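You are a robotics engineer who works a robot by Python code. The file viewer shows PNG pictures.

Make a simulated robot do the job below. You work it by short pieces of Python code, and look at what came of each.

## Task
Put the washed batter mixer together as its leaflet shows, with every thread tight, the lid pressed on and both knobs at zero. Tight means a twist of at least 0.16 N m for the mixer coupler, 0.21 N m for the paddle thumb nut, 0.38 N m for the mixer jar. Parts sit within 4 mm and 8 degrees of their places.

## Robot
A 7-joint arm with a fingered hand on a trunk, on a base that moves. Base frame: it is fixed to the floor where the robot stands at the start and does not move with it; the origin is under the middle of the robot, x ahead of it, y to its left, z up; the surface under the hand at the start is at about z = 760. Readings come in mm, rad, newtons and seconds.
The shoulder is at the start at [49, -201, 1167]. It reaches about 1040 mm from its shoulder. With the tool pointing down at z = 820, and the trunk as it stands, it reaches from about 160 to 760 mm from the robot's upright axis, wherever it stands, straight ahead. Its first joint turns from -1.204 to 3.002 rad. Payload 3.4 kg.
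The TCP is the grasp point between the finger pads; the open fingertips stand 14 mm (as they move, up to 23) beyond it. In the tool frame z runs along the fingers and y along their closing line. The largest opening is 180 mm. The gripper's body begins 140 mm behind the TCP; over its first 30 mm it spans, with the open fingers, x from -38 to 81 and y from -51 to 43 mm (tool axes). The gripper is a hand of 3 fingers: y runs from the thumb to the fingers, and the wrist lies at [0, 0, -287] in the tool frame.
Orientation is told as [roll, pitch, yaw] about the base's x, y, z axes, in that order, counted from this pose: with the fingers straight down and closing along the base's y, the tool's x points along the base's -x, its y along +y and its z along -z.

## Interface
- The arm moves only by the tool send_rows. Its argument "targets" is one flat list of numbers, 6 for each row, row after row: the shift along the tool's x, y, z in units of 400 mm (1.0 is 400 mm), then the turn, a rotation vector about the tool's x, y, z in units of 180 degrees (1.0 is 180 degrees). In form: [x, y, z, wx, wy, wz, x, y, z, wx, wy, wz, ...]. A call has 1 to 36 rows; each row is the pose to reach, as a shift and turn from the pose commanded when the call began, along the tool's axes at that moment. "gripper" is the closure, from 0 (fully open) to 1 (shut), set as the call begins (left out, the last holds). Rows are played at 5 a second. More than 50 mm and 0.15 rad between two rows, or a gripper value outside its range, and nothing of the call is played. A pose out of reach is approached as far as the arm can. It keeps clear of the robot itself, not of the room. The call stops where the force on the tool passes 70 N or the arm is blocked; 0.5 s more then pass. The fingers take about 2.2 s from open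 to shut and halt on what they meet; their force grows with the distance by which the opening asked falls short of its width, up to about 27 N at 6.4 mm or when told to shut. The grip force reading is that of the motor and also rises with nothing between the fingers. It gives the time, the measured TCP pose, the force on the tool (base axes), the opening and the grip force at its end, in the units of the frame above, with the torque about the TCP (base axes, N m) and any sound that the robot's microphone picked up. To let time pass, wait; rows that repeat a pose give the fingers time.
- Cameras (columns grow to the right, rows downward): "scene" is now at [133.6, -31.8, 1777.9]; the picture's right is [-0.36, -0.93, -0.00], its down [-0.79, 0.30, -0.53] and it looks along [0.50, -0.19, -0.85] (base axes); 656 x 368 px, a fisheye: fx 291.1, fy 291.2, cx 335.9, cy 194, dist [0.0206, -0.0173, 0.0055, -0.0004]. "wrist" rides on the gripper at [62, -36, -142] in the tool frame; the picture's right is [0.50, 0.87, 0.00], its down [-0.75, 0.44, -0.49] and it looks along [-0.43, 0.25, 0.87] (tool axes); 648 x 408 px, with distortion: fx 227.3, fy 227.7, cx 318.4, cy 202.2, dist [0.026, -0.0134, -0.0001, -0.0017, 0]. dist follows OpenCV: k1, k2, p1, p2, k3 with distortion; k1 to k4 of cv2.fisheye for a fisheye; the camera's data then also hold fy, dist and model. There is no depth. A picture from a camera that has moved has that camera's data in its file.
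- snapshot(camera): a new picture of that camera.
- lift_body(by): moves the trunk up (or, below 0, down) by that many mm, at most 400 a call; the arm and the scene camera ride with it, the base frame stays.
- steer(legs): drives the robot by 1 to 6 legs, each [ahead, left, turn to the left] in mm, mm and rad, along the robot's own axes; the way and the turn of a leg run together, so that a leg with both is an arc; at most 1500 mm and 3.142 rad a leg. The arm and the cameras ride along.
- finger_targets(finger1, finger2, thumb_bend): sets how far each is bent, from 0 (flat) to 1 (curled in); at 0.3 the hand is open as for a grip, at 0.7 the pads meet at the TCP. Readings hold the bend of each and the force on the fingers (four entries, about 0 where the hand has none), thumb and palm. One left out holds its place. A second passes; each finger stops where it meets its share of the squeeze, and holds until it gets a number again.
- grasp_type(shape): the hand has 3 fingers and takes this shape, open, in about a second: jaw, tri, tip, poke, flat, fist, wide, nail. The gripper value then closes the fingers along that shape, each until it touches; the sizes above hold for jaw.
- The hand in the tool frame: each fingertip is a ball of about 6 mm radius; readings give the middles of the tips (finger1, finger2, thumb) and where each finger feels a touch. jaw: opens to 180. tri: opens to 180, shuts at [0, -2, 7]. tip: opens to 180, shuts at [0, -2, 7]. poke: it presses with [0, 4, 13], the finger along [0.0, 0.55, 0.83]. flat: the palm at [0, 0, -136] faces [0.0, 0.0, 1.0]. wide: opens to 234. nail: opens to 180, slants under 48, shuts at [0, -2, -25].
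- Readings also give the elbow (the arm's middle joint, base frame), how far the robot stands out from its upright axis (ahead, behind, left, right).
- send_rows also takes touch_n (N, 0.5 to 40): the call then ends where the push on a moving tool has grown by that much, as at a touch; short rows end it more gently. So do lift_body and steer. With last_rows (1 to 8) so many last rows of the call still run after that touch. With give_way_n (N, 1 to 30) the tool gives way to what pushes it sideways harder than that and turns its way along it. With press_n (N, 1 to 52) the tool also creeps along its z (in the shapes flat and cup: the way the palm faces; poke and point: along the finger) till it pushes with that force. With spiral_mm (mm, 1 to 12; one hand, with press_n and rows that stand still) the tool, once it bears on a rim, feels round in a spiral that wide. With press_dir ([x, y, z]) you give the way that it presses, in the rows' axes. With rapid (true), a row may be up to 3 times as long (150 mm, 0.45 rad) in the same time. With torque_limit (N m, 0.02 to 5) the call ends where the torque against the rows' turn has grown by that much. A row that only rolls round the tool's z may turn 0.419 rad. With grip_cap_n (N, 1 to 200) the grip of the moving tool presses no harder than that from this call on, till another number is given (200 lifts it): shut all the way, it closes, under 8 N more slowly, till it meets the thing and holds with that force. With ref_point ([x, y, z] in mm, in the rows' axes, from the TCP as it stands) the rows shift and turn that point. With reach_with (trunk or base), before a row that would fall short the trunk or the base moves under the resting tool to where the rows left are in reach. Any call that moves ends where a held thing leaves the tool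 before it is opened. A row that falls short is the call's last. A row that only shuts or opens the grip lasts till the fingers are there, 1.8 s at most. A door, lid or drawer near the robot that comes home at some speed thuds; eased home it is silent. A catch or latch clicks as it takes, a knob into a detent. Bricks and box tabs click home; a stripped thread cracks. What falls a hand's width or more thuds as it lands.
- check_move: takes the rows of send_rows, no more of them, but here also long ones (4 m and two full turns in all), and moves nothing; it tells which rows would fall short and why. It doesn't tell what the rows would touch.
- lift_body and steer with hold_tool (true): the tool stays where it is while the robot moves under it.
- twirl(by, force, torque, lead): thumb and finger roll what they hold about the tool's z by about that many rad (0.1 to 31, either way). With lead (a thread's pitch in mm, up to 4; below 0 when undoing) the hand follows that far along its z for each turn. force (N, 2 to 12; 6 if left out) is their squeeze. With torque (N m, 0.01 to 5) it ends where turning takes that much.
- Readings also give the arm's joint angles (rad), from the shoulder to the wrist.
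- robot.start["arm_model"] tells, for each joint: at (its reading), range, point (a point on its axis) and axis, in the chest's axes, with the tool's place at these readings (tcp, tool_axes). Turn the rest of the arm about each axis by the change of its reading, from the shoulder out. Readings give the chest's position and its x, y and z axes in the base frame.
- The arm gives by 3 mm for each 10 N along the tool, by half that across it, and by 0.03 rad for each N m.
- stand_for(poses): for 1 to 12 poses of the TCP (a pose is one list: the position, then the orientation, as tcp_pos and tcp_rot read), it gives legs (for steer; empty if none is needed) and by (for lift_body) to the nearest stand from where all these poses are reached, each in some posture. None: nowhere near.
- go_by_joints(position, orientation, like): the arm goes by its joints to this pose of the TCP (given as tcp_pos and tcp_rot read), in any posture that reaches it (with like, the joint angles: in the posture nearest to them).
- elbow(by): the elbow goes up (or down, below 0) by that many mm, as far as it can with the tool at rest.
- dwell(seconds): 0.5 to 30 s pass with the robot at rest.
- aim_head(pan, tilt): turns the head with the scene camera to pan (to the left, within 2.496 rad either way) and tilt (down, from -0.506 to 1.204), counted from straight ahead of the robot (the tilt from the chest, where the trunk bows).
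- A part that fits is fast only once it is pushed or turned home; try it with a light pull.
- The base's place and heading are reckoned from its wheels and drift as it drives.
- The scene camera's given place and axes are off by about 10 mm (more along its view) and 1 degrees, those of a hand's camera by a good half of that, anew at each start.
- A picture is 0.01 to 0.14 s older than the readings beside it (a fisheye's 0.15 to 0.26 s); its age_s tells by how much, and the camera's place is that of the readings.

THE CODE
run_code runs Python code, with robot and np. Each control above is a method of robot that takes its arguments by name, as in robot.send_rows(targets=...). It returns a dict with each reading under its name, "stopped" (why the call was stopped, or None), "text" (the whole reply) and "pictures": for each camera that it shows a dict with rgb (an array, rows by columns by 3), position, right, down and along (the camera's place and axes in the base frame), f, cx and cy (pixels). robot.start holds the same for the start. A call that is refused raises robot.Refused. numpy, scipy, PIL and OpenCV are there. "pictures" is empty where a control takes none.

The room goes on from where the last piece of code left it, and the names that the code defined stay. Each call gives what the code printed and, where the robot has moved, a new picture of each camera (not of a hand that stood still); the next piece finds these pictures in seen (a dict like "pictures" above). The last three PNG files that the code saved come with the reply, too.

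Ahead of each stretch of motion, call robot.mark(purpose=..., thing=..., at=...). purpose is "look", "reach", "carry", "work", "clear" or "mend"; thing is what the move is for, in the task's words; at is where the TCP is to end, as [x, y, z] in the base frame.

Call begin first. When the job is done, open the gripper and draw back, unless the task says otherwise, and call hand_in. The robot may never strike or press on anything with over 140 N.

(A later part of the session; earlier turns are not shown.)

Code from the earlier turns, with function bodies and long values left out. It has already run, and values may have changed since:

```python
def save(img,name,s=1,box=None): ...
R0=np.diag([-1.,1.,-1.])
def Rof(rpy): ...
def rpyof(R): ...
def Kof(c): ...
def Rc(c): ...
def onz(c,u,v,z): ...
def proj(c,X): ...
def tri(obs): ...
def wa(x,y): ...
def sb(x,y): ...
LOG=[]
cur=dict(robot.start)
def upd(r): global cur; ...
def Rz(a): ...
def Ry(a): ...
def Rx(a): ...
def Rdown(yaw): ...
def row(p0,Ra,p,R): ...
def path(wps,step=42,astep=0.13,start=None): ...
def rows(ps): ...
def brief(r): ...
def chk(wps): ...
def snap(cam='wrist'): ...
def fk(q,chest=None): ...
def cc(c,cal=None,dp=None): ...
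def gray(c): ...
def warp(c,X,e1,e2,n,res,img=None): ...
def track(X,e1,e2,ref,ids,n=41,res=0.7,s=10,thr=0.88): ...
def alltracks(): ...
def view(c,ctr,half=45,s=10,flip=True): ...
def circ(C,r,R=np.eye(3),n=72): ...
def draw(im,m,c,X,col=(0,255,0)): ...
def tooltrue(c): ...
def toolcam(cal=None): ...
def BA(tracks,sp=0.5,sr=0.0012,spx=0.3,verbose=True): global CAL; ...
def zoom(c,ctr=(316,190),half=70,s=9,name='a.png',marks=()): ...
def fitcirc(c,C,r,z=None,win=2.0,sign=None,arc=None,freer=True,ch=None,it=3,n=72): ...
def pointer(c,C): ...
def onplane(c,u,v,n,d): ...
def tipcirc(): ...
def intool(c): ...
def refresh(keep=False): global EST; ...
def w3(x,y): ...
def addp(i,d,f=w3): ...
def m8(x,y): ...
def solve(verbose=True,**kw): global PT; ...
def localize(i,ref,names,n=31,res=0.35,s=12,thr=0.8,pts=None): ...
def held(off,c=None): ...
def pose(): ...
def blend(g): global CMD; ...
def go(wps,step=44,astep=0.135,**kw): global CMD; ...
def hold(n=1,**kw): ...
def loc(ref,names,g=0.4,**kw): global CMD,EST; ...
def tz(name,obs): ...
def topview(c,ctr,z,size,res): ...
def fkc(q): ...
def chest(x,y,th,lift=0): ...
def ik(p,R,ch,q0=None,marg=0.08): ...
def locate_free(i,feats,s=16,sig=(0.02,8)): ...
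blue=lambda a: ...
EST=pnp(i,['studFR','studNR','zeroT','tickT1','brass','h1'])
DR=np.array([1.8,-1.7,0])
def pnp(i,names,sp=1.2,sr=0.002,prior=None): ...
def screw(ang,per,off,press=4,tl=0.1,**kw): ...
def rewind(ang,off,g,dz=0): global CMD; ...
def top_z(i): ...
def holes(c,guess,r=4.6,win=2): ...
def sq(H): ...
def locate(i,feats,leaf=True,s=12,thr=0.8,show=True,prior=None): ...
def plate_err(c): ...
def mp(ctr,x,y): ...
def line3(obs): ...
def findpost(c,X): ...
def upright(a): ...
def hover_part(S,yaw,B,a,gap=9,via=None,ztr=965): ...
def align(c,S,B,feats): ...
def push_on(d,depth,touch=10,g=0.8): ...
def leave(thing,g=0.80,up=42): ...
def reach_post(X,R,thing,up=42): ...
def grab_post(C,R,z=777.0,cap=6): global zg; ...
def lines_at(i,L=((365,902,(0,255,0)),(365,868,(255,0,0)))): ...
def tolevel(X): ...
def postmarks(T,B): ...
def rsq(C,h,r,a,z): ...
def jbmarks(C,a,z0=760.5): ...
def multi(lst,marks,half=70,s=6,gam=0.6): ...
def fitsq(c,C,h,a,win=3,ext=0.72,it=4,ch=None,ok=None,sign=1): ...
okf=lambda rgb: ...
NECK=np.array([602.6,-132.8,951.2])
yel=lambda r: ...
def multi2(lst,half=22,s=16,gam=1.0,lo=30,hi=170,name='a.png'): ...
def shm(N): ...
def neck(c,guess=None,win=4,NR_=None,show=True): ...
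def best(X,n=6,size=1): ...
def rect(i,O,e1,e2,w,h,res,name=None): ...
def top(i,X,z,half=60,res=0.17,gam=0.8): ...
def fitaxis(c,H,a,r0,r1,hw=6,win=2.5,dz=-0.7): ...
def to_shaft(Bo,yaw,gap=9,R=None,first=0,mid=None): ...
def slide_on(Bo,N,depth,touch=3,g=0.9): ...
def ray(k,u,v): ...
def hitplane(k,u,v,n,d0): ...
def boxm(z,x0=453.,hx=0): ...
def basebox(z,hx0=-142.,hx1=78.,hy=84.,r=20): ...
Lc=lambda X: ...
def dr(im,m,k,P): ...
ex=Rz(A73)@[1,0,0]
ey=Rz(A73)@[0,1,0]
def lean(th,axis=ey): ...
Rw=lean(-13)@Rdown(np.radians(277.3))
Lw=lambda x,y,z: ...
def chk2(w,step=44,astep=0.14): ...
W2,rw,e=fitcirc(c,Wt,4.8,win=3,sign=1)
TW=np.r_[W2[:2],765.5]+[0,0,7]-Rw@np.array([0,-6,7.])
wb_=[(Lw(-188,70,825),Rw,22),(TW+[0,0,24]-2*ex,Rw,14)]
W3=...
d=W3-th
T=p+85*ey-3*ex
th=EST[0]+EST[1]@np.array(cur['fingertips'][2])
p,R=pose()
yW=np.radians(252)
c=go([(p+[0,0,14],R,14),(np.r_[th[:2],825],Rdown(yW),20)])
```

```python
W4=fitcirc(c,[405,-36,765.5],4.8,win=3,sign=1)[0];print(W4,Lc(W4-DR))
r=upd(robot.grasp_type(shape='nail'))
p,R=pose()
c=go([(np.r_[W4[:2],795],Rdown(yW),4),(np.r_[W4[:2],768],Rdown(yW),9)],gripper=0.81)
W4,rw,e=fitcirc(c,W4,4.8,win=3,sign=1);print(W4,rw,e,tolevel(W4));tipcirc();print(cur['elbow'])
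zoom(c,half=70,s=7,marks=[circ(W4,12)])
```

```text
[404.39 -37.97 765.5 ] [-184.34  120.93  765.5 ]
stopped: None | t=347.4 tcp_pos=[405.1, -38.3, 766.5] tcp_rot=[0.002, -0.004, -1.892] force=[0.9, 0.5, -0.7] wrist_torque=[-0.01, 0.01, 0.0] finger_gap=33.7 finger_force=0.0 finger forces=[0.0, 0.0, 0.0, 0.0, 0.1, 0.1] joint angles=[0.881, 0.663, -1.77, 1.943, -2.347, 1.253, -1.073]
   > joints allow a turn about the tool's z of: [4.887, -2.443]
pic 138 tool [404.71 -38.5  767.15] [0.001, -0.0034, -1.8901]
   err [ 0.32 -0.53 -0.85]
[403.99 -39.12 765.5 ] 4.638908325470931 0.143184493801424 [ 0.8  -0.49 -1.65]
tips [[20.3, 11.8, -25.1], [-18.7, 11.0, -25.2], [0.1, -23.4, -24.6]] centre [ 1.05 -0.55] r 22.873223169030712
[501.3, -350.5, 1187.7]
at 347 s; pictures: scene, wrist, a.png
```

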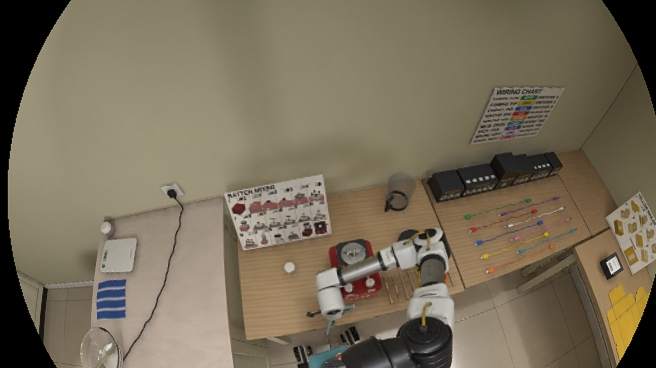

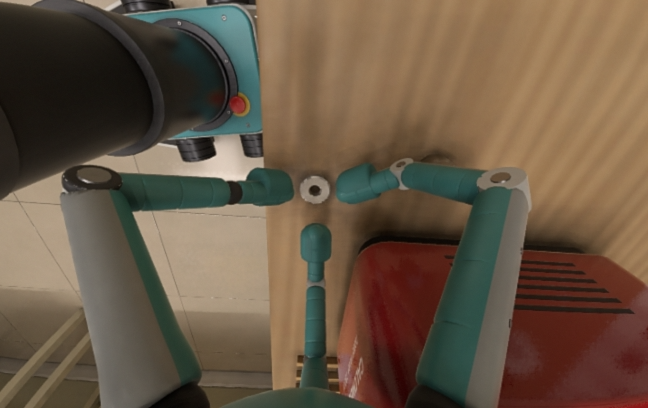

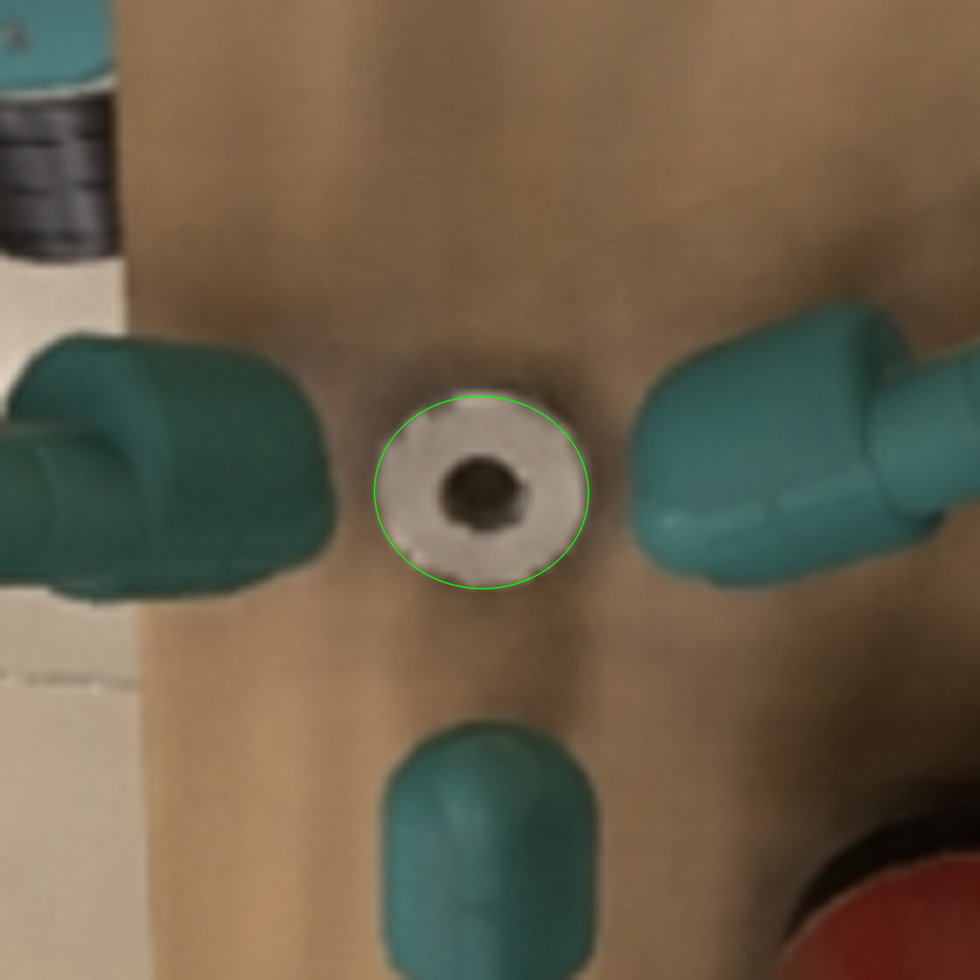

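```python
p,R=pose();d=W4-EST[0]
c=go([(p+[d[0],d[1],-14],R,7),(p+[d[0],d[1],-29],R,2.5)],touch_n=2.5)
W4,rw,e=fitcirc(c,W4,4.8,win=3,sign=1);print(W4,rw,e,tolevel(W4));tipcirc()
zoom(c,half=70,s=7,marks=[circ(W4,12)])
```

```text
stopped: stopped in row 9: the force on the tool changed by as much as was asked; the commanded pose now lies on the row's line, as far along as the tool got | t=349.8 tcp_pos=[403.7, -39.4, 742.5] tcp_rot=[0.0, -0.004, -1.892] force=[-0.7, 0.4, 1.7] wrist_torque=[0.0, 0.04, 0.0] finger_gap=34.5 finger_force=0.1 finger forces=[0.0, 0.0, 0.0, 0.0, 1.7, 0.0] joint angles=[0.85, 0.649, -1.782, 1.885, -2.372, 1.21, -1.087]
   > touch: [-, -, [0.7, -23.5, -17.5]]
   > joints allow a turn about the tool's z of: [4.887, -2.443]
   > stopped in row 9: the force on the tool changed by as much as was asked; the commanded pose now lies on the row's line, as far along as the tool got
pic 139 tool [403.88 -39.15 742.93] [0.0011, -0.003, -1.8895]
   err [ 0.1  -0.38  4.23]
[404.51 -38.09 765.5 ] 4.712884895235814 0.07487806010387613 [-1.13  0.29 22.57]
tips [[20.6, 12.7, -24.3], [-19.9, 11.7, -25.1], [0.1, -23.4, -24.6]] centre [0.65 0.16] r 23.566206307516754
at 350 s; pictures: scene, wrist, a.png
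```

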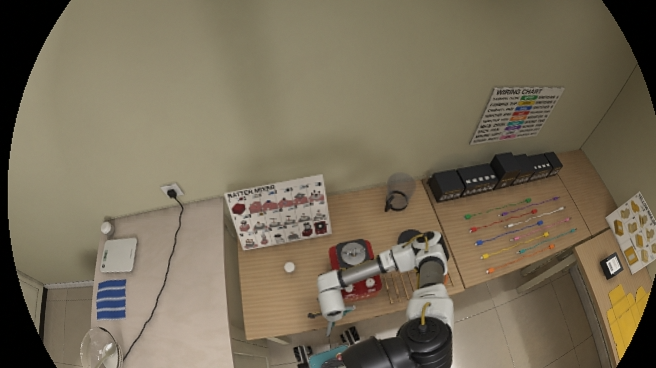

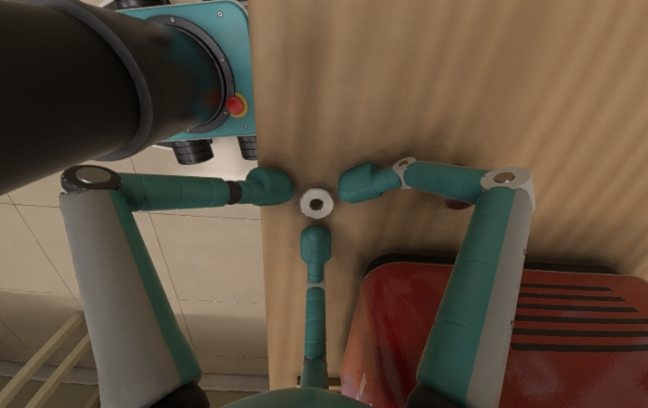

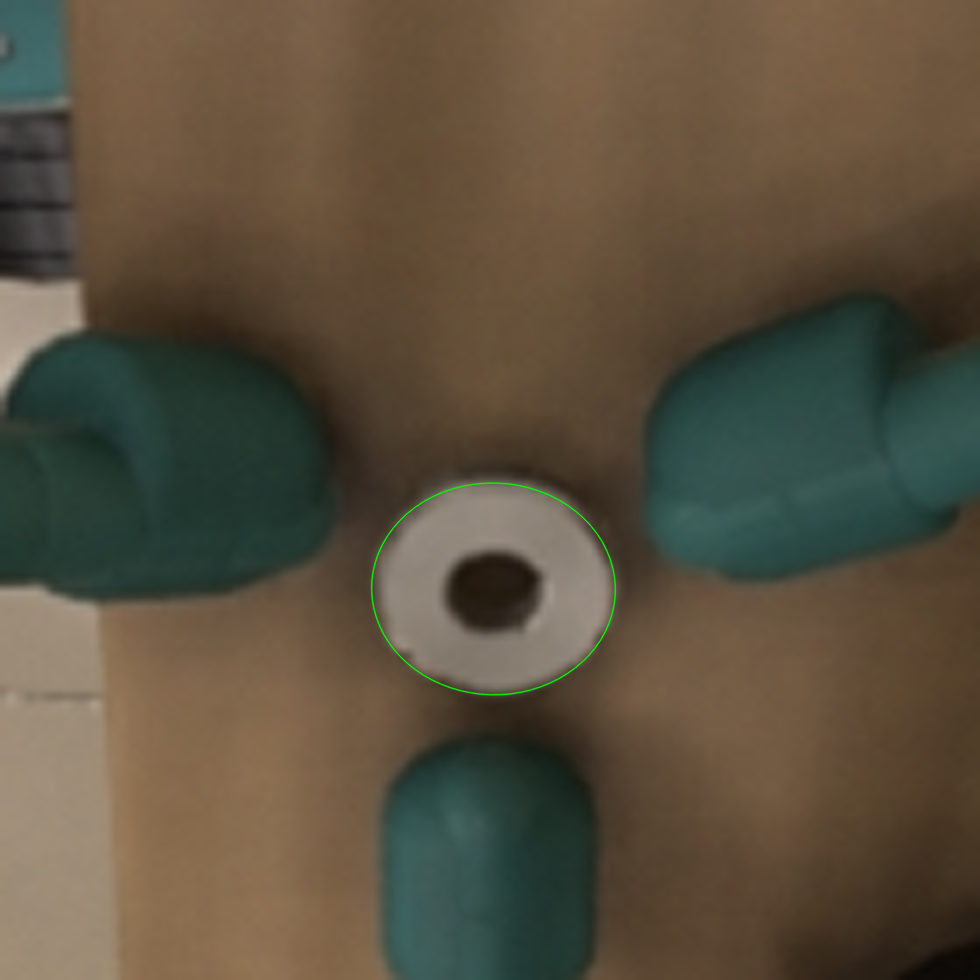

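```python
c=hold(3,gripper=1,grip_cap_n=5,press_n=3);i0=len(LOG)-1
tipcirc()
if 15<cur['finger_gap']<28:
    robot.mark(purpose='carry',thing='washer',at=list(NECK+DR+[0,0,10]))
    p,R=pose();c=go([(p+[0,0,24],R,8)])
ct=intool(c);tipcirc()
Hw,rl,e=fitcirc(ct,[0,0,24],4.8,win=3,sign=1);print(Hw,rl,e,fitcirc(intool(LOG[i0]),[0,0,24],4.8,win=3,sign=1),fitcirc(intool(LOG[i0-1]),[0,0,24],4.8,win=3,sign=1))
multi2([(intool(LOG[i0]),Hw,[circ(Hw,11.7)]),(ct,Hw,[circ(Hw,11.7)])],half=45,s=8,lo=0,hi=200)
```

```text
stopped: None | t=351.7 tcp_pos=[404.0, -39.3, 742.7] tcp_rot=[0.002, -0.002, -1.892] force=[1.0, -0.5, 3.5] wrist_torque=[0.03, 0.0, 0.01] finger_gap=19.6 finger_force=5.2 finger forces=[3.5, 3.7, 0.0, 0.1, 4.1, 0.0] joint angles=[0.85, 0.649, -1.78, 1.883, -2.372, 1.211, -1.087]
   > mean force: [-0.12, -0.65, 3.18]
   > touch: [[11.0, 5.7, -22.0], [-9.5, 4.4, -22.2], [1.2, -10.9, -22.9]]
   > joints allow a turn about the tool's z of: [4.887, -2.443]
pic 140 tool [404.29 -39.06 743.14] [0.0017, -0.0029, -1.8893]
tips [[15.7, 8.7, -25.1], [-12.6, 8.6, -25.9], [-0.5, -14.2, -25.3]] centre [1.58 1.51] r 15.848523092023736
stopped: None | t=352.7 tcp_pos=[404.0, -39.6, 765.5] tcp_rot=[0.002, -0.002, -1.892] force=[-0.6, -0.7, 0.0] wrist_torque=[0.01, 0.04, 0.0] finger_gap=17.9 finger_force=5.2 finger forces=[2.5, 2.4, 0.0, 0.1, 2.7, 0.0] joint angles=[0.878, 0.667, -1.77, 1.944, -2.353, 1.251, -1.073]
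   > touch: [[12.3, 4.2, -19.8], [-10.1, 4.1, -19.8], [1.2, -13.1, -18.8]]
   > joints allow a turn about the tool's z of: [4.887, -2.443]
pic 141 tool [404.56 -39.87 766.05] [0.0014, 0.0001, -1.891]
   err [ 0.28 -0.81 -1.09]
tips [[14.8, 7.9, -26.1], [-12.5, 7.7, -25.1], [-0.5, -14.2, -25.3]] centre [1.2  0.97] r 15.26416765888255
[-2.75 -1.7  24.  ] 4.567560991606566 0.14585126107622576 (array([-1.43,  0.64, 24.  ]), np.float64(4.588867107499744), np.float64(0.13027111588360368)) (array([-1.85, -0.08, 24.  ]), np.float64(4.651005650957705), np.float64(0.14315301185557244))
at 353 s; pictures: scene, wrist, a.png
```

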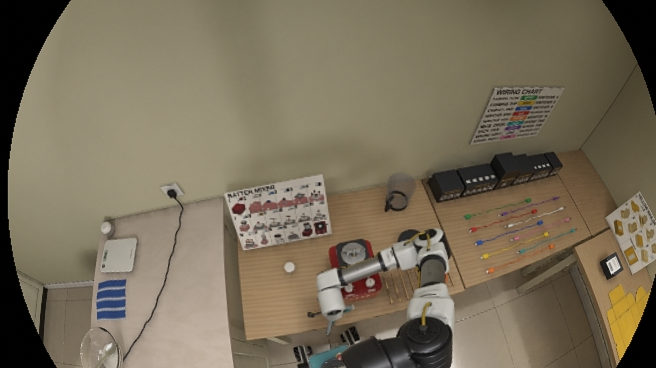

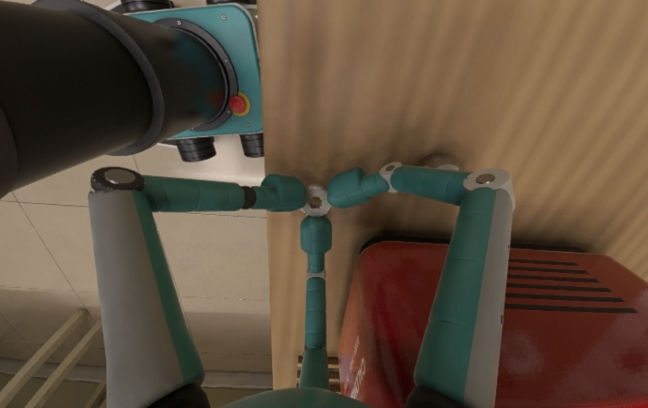

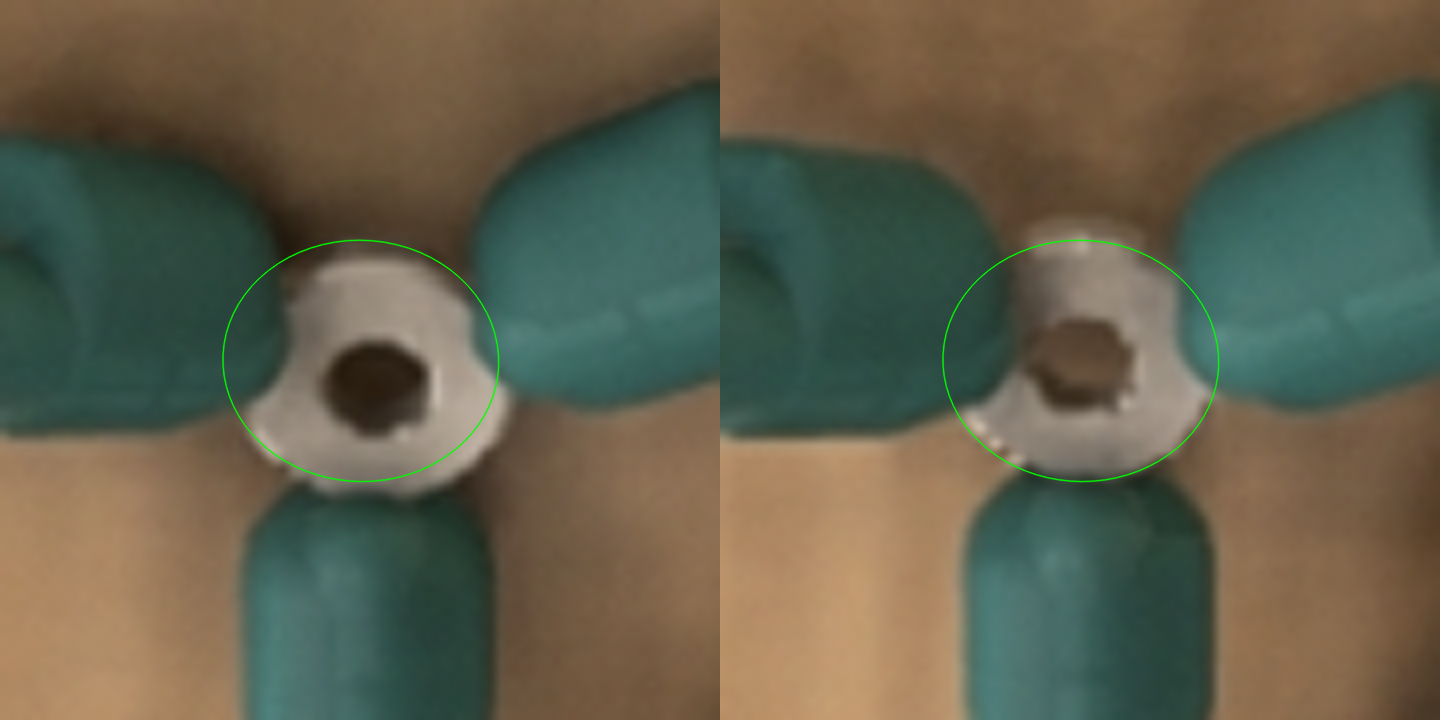

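```python
r=upd(robot.dwell(seconds=1.0));brief(r);c=refresh();ct=intool(c);tipcirc()
for z in (19,21,23): print(fitcirc(intool(LOG[141]),[-1,-1,z],4.7,win=2.5,sign=1),fitcirc(ct,[-1,-1,z],4.7,win=2.5,sign=1))
multi2([(intool(LOG[141]),Hw,[circ(Hw,11.7)]),(ct,Hw,[circ(Hw,11.7)])],half=30,s=12,lo=0,hi=180)
```

```text
stopped: None | t=353.7 tcp_pos=[403.9, -39.8, 765.4] tcp_rot=[0.002, -0.002, -1.892] force=[0.3, -0.9, 0.0] wrist_torque=[0.02, -0.01, 0.01] finger_gap=0.0 finger_force=4.8 finger forces=[0.1, 0.0, 0.1, 0.0, 0.0, 0.1] joint angles=[0.878, 0.667, -1.77, 1.944, -2.351, 1.253, -1.073]
   > mean force: [-0.15, 0.02, 0.16]
pic 142 tool [404.47 -39.93 766.02] [0.0012, -0.0012, -1.891]
tips [[5.3, 3.8, -24.2], [-5.6, 2.7, -24.1], [-0.3, -5.6, -24.1]] centre [0.13 0.51] r 6.129075517369192
(array([-0.28, -0.43, 19.  ]), np.float64(4.745958930044777), np.float64(0.13125570777695775)) (array([-1.28, -0.5 , 19.  ]), np.float64(1.389487050108868), np.float64(0.6064628780924622))
(array([-1.28, -0.93, 21.  ]), np.float64(4.676135232065468), np.float64(0.13068944542819172)) (array([-1.28, -2.67, 21.  ]), np.float64(2.9036393150220245), np.float64(0.5201909892080536))
(array([-2.27, -1.48, 23.  ]), np.float64(4.609460186369711), np.float64(0.13142819156207997)) (array([-1.24, -2.96, 23.  ]), np.float64(2.9164103354825333), np.float64(0.42455258496759085))
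at 354 s; pictures: scene, wrist, a.png
```

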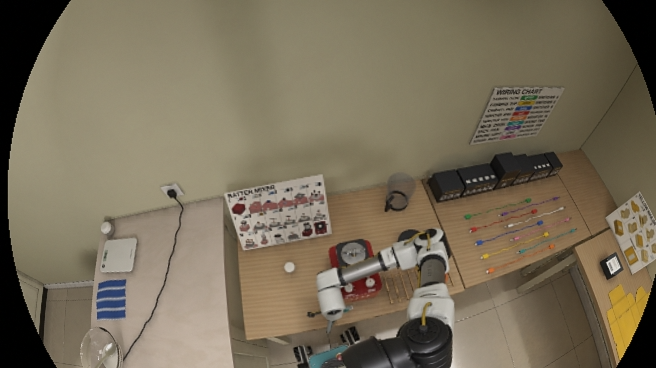

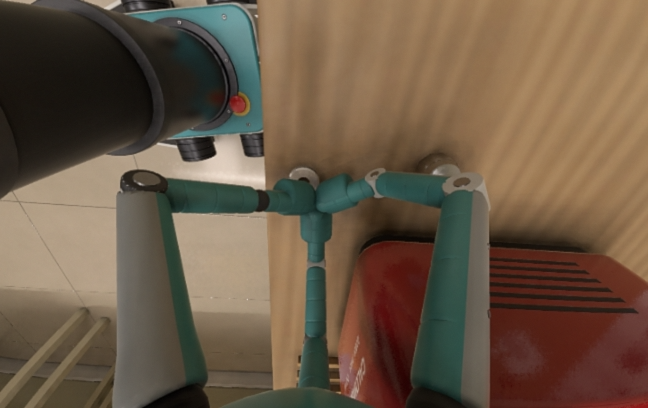

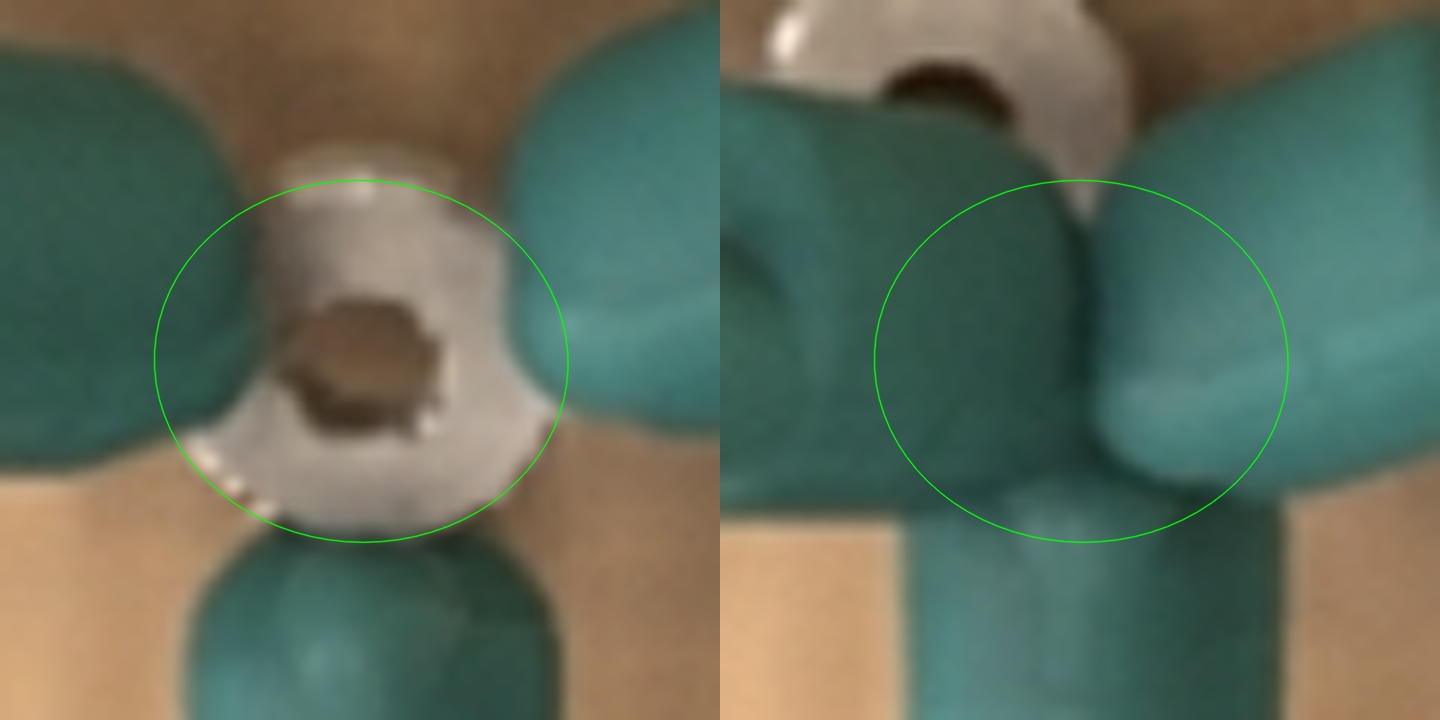

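```python
W5=onz(cc(c),302.5,177,765.5);print(W5)
robot.mark(purpose='mend',thing='washer',at=[W5[0],W5[1],742])
p,R=pose()
c=go([(np.r_[W5[:2]+(p-EST[0])[:2],760],R,3)],gripper=0.81)
W5,rw,e=fitcirc(c,W5,4.8,win=4,sign=1);print(W5,rw,e,tolevel(W5),Lc(W5-DR));tipcirc()
zoom(c,half=70,s=7,marks=[circ(W5,12)])
```

```text
[392.8  -30.81 765.5 ]
stopped: None | t=355.9 tcp_pos=[392.7, -30.4, 758.3] tcp_rot=[0.002, -0.004, -1.892] force=[-0.8, 0.7, -1.0] wrist_torque=[0.0, 0.01, -0.02] finger_gap=34.4 finger_force=0.0 finger forces=[0.0, 0.1, 0.0, 0.0, 0.0, 0.0] joint angles=[0.857, 0.632, -1.773, 1.932, -2.375, 1.262, -1.047]
   > joints allow a turn about the tool's z of: [4.887, -2.618]
pic 143 tool [393.73 -30.24 758.84] [0.0028, -0.0022, -1.8912]
   err [ 1.02 -0.02 -1.16]
[395.1  -34.26 765.5 ] 4.575831364727348 0.13588638179999984 [3.4  2.58 6.65] [-193.08  125.8   765.5 ]
tips [[19.4, 11.5, -25.1], [-19.8, 11.7, -25.6], [0.3, -24.0, -24.2]] centre [-0.26 -0.81] r 23.198085971878193
at 356 s; pictures: scene, wrist, a.png
```

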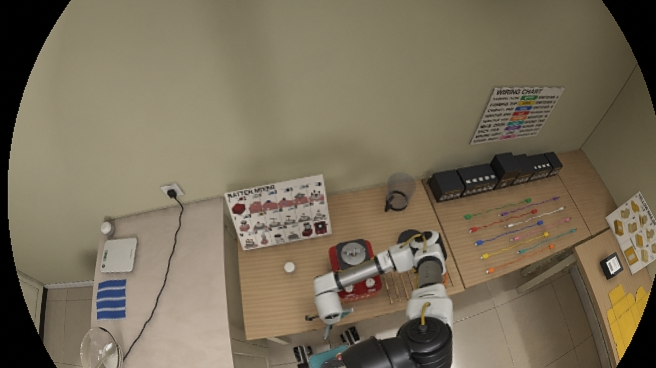

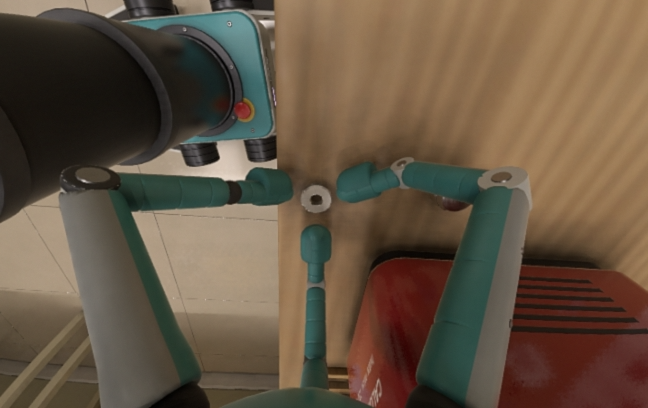

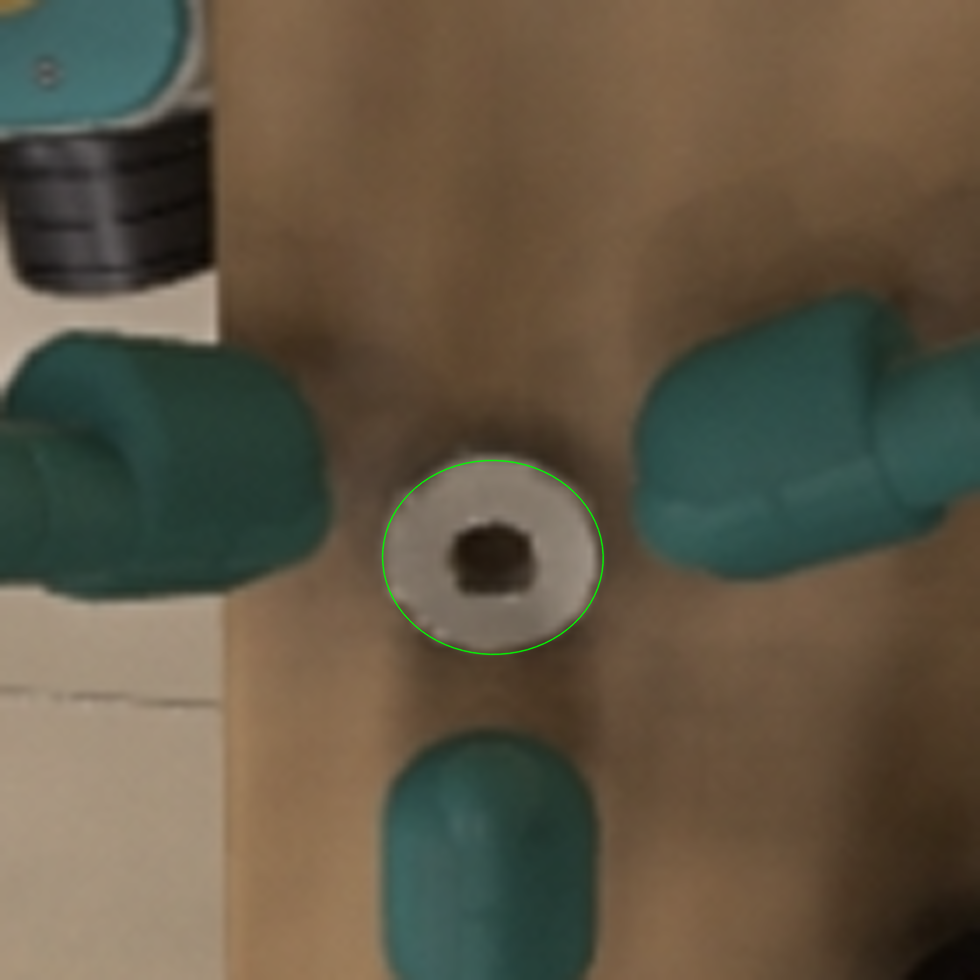

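```python
p,R=pose();d=W5-EST[0];R2=Rz(yW)@Rx(-0.012)@R0
c=go([(p+[d[0],d[1],-8],R2,4),(p+[d[0],d[1],-20],R2,2.5)],touch_n=2.5)
print(fitcirc(intool(c),[0,0,22.5],4.7,win=3,sign=1))
c=hold(3,gripper=1,grip_cap_n=4,press_n=3);tipcirc();print(fitcirc(intool(c),[0,0,22.5],4.7,win=3,sign=1));i0=len(LOG)-1
c=hold(6,press_n=20);tipcirc();print(fitcirc(intool(c),[0,0,22.5],4.7,win=3,sign=1))
multi2([(intool(LOG[i0]),[0,0,23],[circ([0,0,23],11.7)]),(intool(c),[0,0,23],[circ([0,0,23],11.7)])],half=45,s=8,lo=0,hi=200)
```

```text
stopped: stopped in row 8: the force on the tool changed by as much as was asked; the commanded pose now lies on the row's line, as far along as the tool got | t=358.1 tcp_pos=[394.1, -34.0, 742.4] tcp_rot=[-0.009, 0.004, -1.883] force=[-0.4, -0.6, 1.0] wrist_torque=[0.04, 0.04, -0.01] finger_gap=34.4 finger_force=0.1 finger forces=[0.0, 0.1, 0.0, 0.0, 1.4, 0.0] joint angles=[0.84, 0.637, -1.78, 1.888, -2.375, 1.21, -1.082]
   > touch: [-, -, [-0.7, -23.4, -18.2]]
   > joints allow a turn about the tool's z of: [4.887, -2.443]
   > stopped in row 8: the force on the tool changed by as much as was asked; the commanded pose now lies on the row's line, as far along as the tool got
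pic 144 tool [394.34 -33.21 742.73] [-0.0113, 0.0045, -1.8838]
   err [-0.09  1.04  3.14]
(array([ 1.58, -0.07, 22.5 ]), np.float64(4.660625683931684), np.float64(0.1452924008452197))
stopped: None | t=359.6 tcp_pos=[395.7, -34.8, 741.9] tcp_rot=[-0.009, 0.004, -1.883] force=[0.2, -0.1, 1.9] wrist_torque=[0.01, 0.0, -0.02] finger_gap=20.7 finger_force=3.5 finger forces=[2.8, 2.9, 0.0, 0.0, 3.2, 0.0] joint angles=[0.841, 0.637, -1.78, 1.887, -2.375, 1.21, -1.084]
   > mean force: [-0.7, 0.08, 1.99]
   > touch: [[10.0, 5.8, -23.3], [-11.6, 6.1, -23.2], [0.1, -12.2, -23.2]]
   > joints allow a turn about the tool's z of: [4.887, -2.443]
pic 145 tool [395.67 -35.3  742.53] [-0.0105, 0.0033, -1.8842]
tips [[12.9, 8.2, -25.2], [-13.5, 7.0, -26.4], [-0.5, -16.0, -26.0]] centre [ 0.07 -0.5 ] r 15.505604696786412
(array([ 1.37,  0.68, 22.5 ]), np.float64(4.809438781034411), np.float64(0.16107285169339794))
stopped: None | t=360.9 tcp_pos=[394.1, -34.7, 739.7] tcp_rot=[-0.015, 0.008, -1.882] force=[-0.9, -2.2, 18.7] wrist_torque=[0.02, 0.05, 0.0] finger_gap=23.8 finger_force=4.0 finger forces=[7.1, 7.0, 0.0, 0.0, 13.4, 0.0] joint angles=[0.838, 0.637, -1.78, 1.878, -2.374, 1.197, -1.091]
   > mean force: [-0.6, -0.98, 14.45]
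   > touch: [[10.7, 7.2, -24.4], [-12.5, 7.4, -24.5], [-1.0, -13.6, -21.9]]
   > joints allow a turn about the tool's z of: [4.887, -2.443]
pic 146 tool [393.67 -32.84 738.58] [-0.0147, 0.0066, -1.8809]
tips [[13.7, 8.8, -26.9], [-14.1, 8.8, -27.6], [-0.5, -15.3, -28.3]] centre [-0.2   0.76] r 16.059441338650956
(array([ 3.04,  2.24, 22.5 ]), np.float64(4.925907355650706), np.float64(0.13915220163576564))
at 361 s; pictures: scene, wrist, a.png
```

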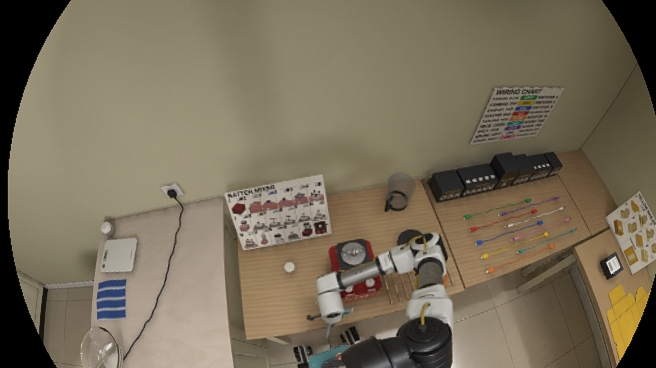

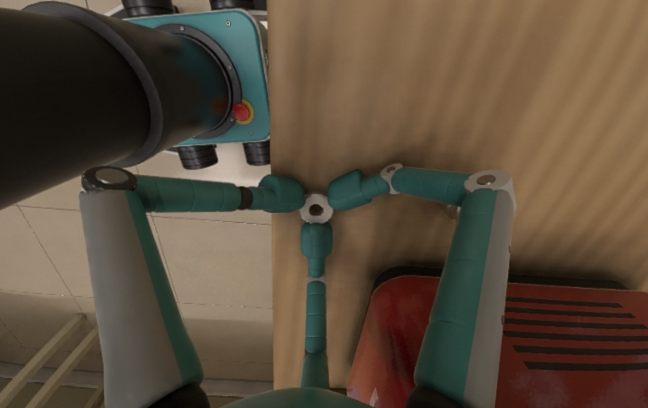

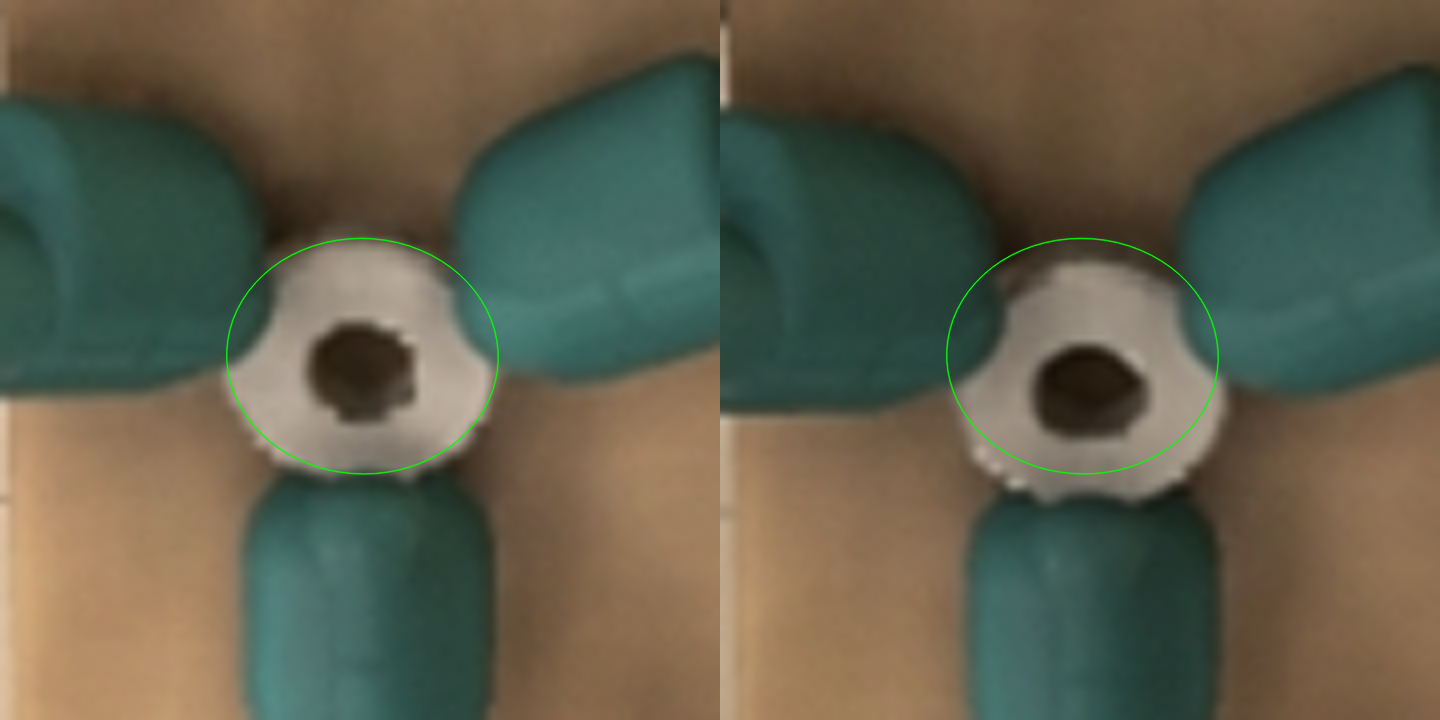

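```python
p,R=pose()
c=go([(p+[0,0,14],R,5)],gripper=1,grip_cap_n=2.5);tipcirc();h1=fitcirc(intool(c),[0,0,23.5],4.7,win=3,sign=1);print(h1);i0=len(LOG)-1
r=upd(robot.dwell(seconds=1.5));brief(r);c=refresh();tipcirc();h2=fitcirc(intool(c),[0,0,23.5],4.7,win=3,sign=1);print(h2)
multi2([(intool(LOG[i0]),[0,0,23],[circ([0,0,23],11.7)]),(intool(c),[0,0,23],[circ([0,0,23],11.7)])],half=45,s=8,lo=0,hi=200)
```

```text
stopped: None | t=362.0 tcp_pos=[395.6, -34.1, 746.5] tcp_rot=[-0.011, 0.003, -1.884] force=[-0.4, 0.2, 0.9] wrist_torque=[-0.01, 0.0, 0.03] finger_gap=19.4 finger_force=2.7 finger forces=[0.9, 1.2, 0.0, 0.1, 1.2, 0.0] joint angles=[0.846, 0.641, -1.777, 1.897, -2.37, 1.216, -1.082]
   > touch: [[9.8, 2.8, -18.5], [-12.1, 2.7, -19.8], [0.4, -14.0, -19.3]]
   > joints allow a turn about the tool's z of: [4.887, -2.443]
pic 147 tool [397.2  -32.5  746.16] [-0.0126, 0.0049, -1.8836]
   err [ 3.53  0.34 -6.42]
tips [[13.5, 6.5, -24.8], [-14.6, 8.2, -25.9], [0.1, -14.2, -25.5]] centre [-0.93  1.15] r 15.38493822002761
(array([-0.57, -2.19, 23.5 ]), np.float64(4.68417860695568), np.float64(0.15060290953547328))
stopped: None | t=363.5 tcp_pos=[395.7, -34.5, 747.0] tcp_rot=[-0.011, 0.003, -1.884] force=[0.2, -0.9, 0.2] wrist_torque=[-0.05, 0.03, 0.04] finger_gap=17.8 finger_force=2.8 finger forces=[0.9, 1.0, 0.1, 0.0, 1.1, 0.0] joint angles=[0.846, 0.642, -1.777, 1.899, -2.37, 1.216, -1.082]
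   > mean force: [-0.15, -0.07, 0.69]
   > touch: [[9.9, 2.9, -18.2], [-10.9, 4.3, -18.5], [0.5, -14.2, -19.4]]
pic 148 tool [397.28 -32.93 746.68] [-0.0126, 0.0046, -1.8836]
tips [[12.1, 7.4, -24.9], [-12.7, 7.4, -24.9], [0.1, -14.2, -25.5]] centre [-0.3   0.16] r 14.361127229735205
(array([-0.75, -2.7 , 23.5 ]), np.float64(4.684310072212895), np.float64(0.155106982762791))
at 364 s; pictures: scene, wrist, a.png
```

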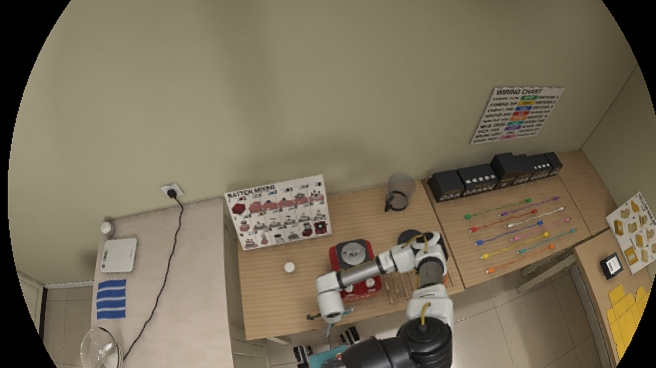

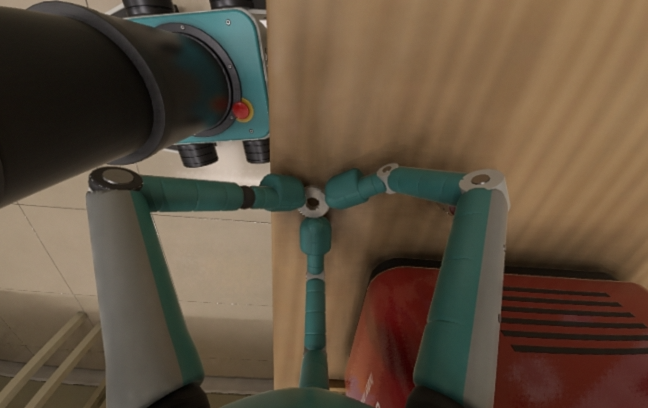

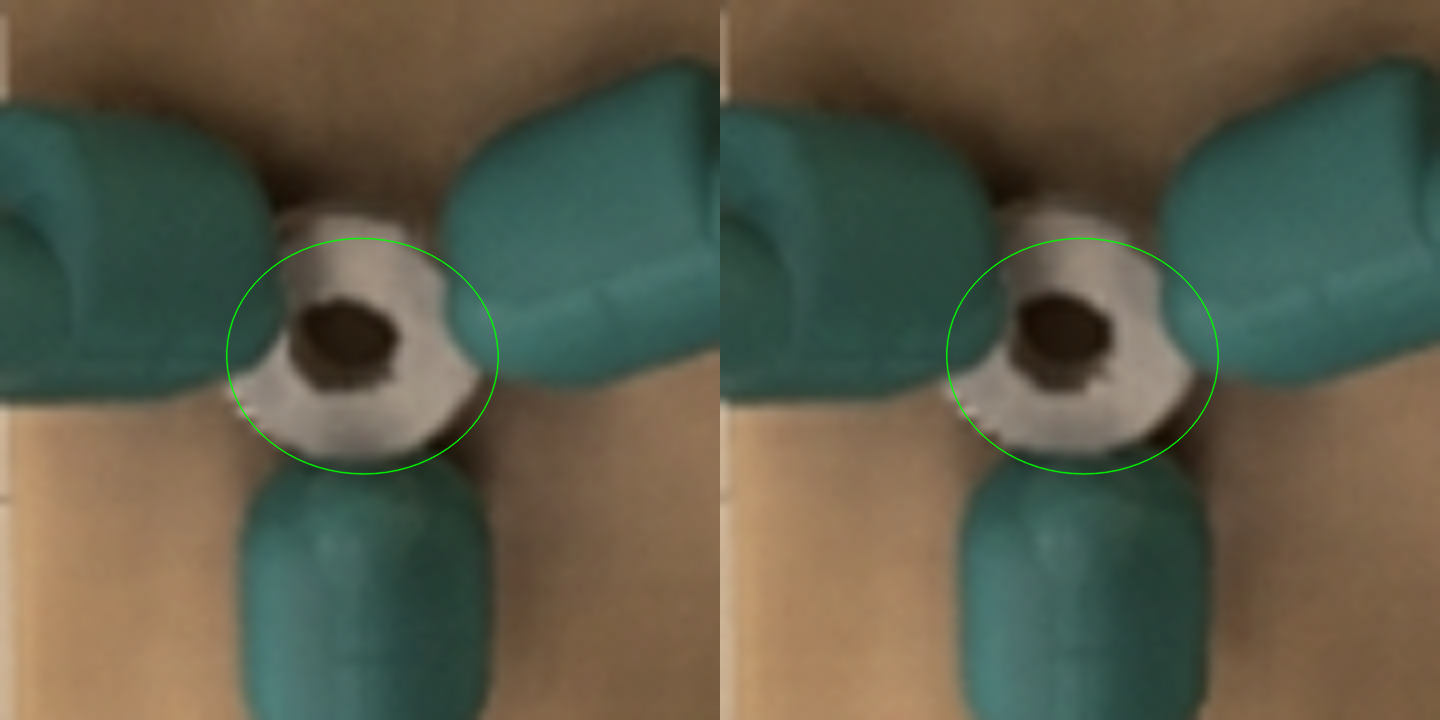

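```python
p,R=pose()
c=go([(p+[0,0,7],R,4)]);tipcirc();h1=fitcirc(intool(c),[1.5,-1,19],4.7,win=3,sign=1);print(h1);i0=len(LOG)-1
if cur['finger_gap']>14:
    r=upd(robot.dwell(seconds=1.5));brief(r);c=refresh();tipcirc();h2=fitcirc(intool(c),[1.5,-1,19],4.7,win=3,sign=1);print(h2)
multi2([(intool(LOG[i0]),[0,0,23],[circ([0,0,23],11.7)]),(intool(c),[0,0,23],[circ([0,0,23],11.7)])],half=45,s=8,lo=0,hi=200)
```

```text
stopped: stopped in row 2: the held thing left the tool; the commanded pose is now the measured one | t=364.5 tcp_pos=[394.4, -33.8, 750.7] tcp_rot=[-0.011, 0.003, -1.884] force=[0.1, 0.2, 0.2] wrist_torque=[0.01, -0.03, 0.0] finger_gap=5.7 finger_force=0.0 finger forces=[0.0, 0.0, 0.0, 0.1, 0.0, 0.0] joint angles=[0.85, 0.644, -1.775, 1.911, -2.368, 1.225, -1.079]
   > joints allow a turn about the tool's z of: [4.887, -2.443]
   > stopped in row 2: the held thing left the tool; the commanded pose is now the measured one
pic 149 tool [395.66 -33.85 750.96] [-0.0104, 0.0044, -1.8838]
   err [-1.54 -1.35 -2.2 ]
tips [[8.1, 4.0, -24.7], [-9.0, 5.5, -24.5], [-0.1, -9.2, -25.2]] centre [-0.83  0.4 ] r 9.62918327441313
(array([ 1.86, -0.11, 19.  ]), np.float64(5.151894610439817), np.float64(1.6478762864277967))
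at 365 s; pictures: scene, wrist, a.png
```

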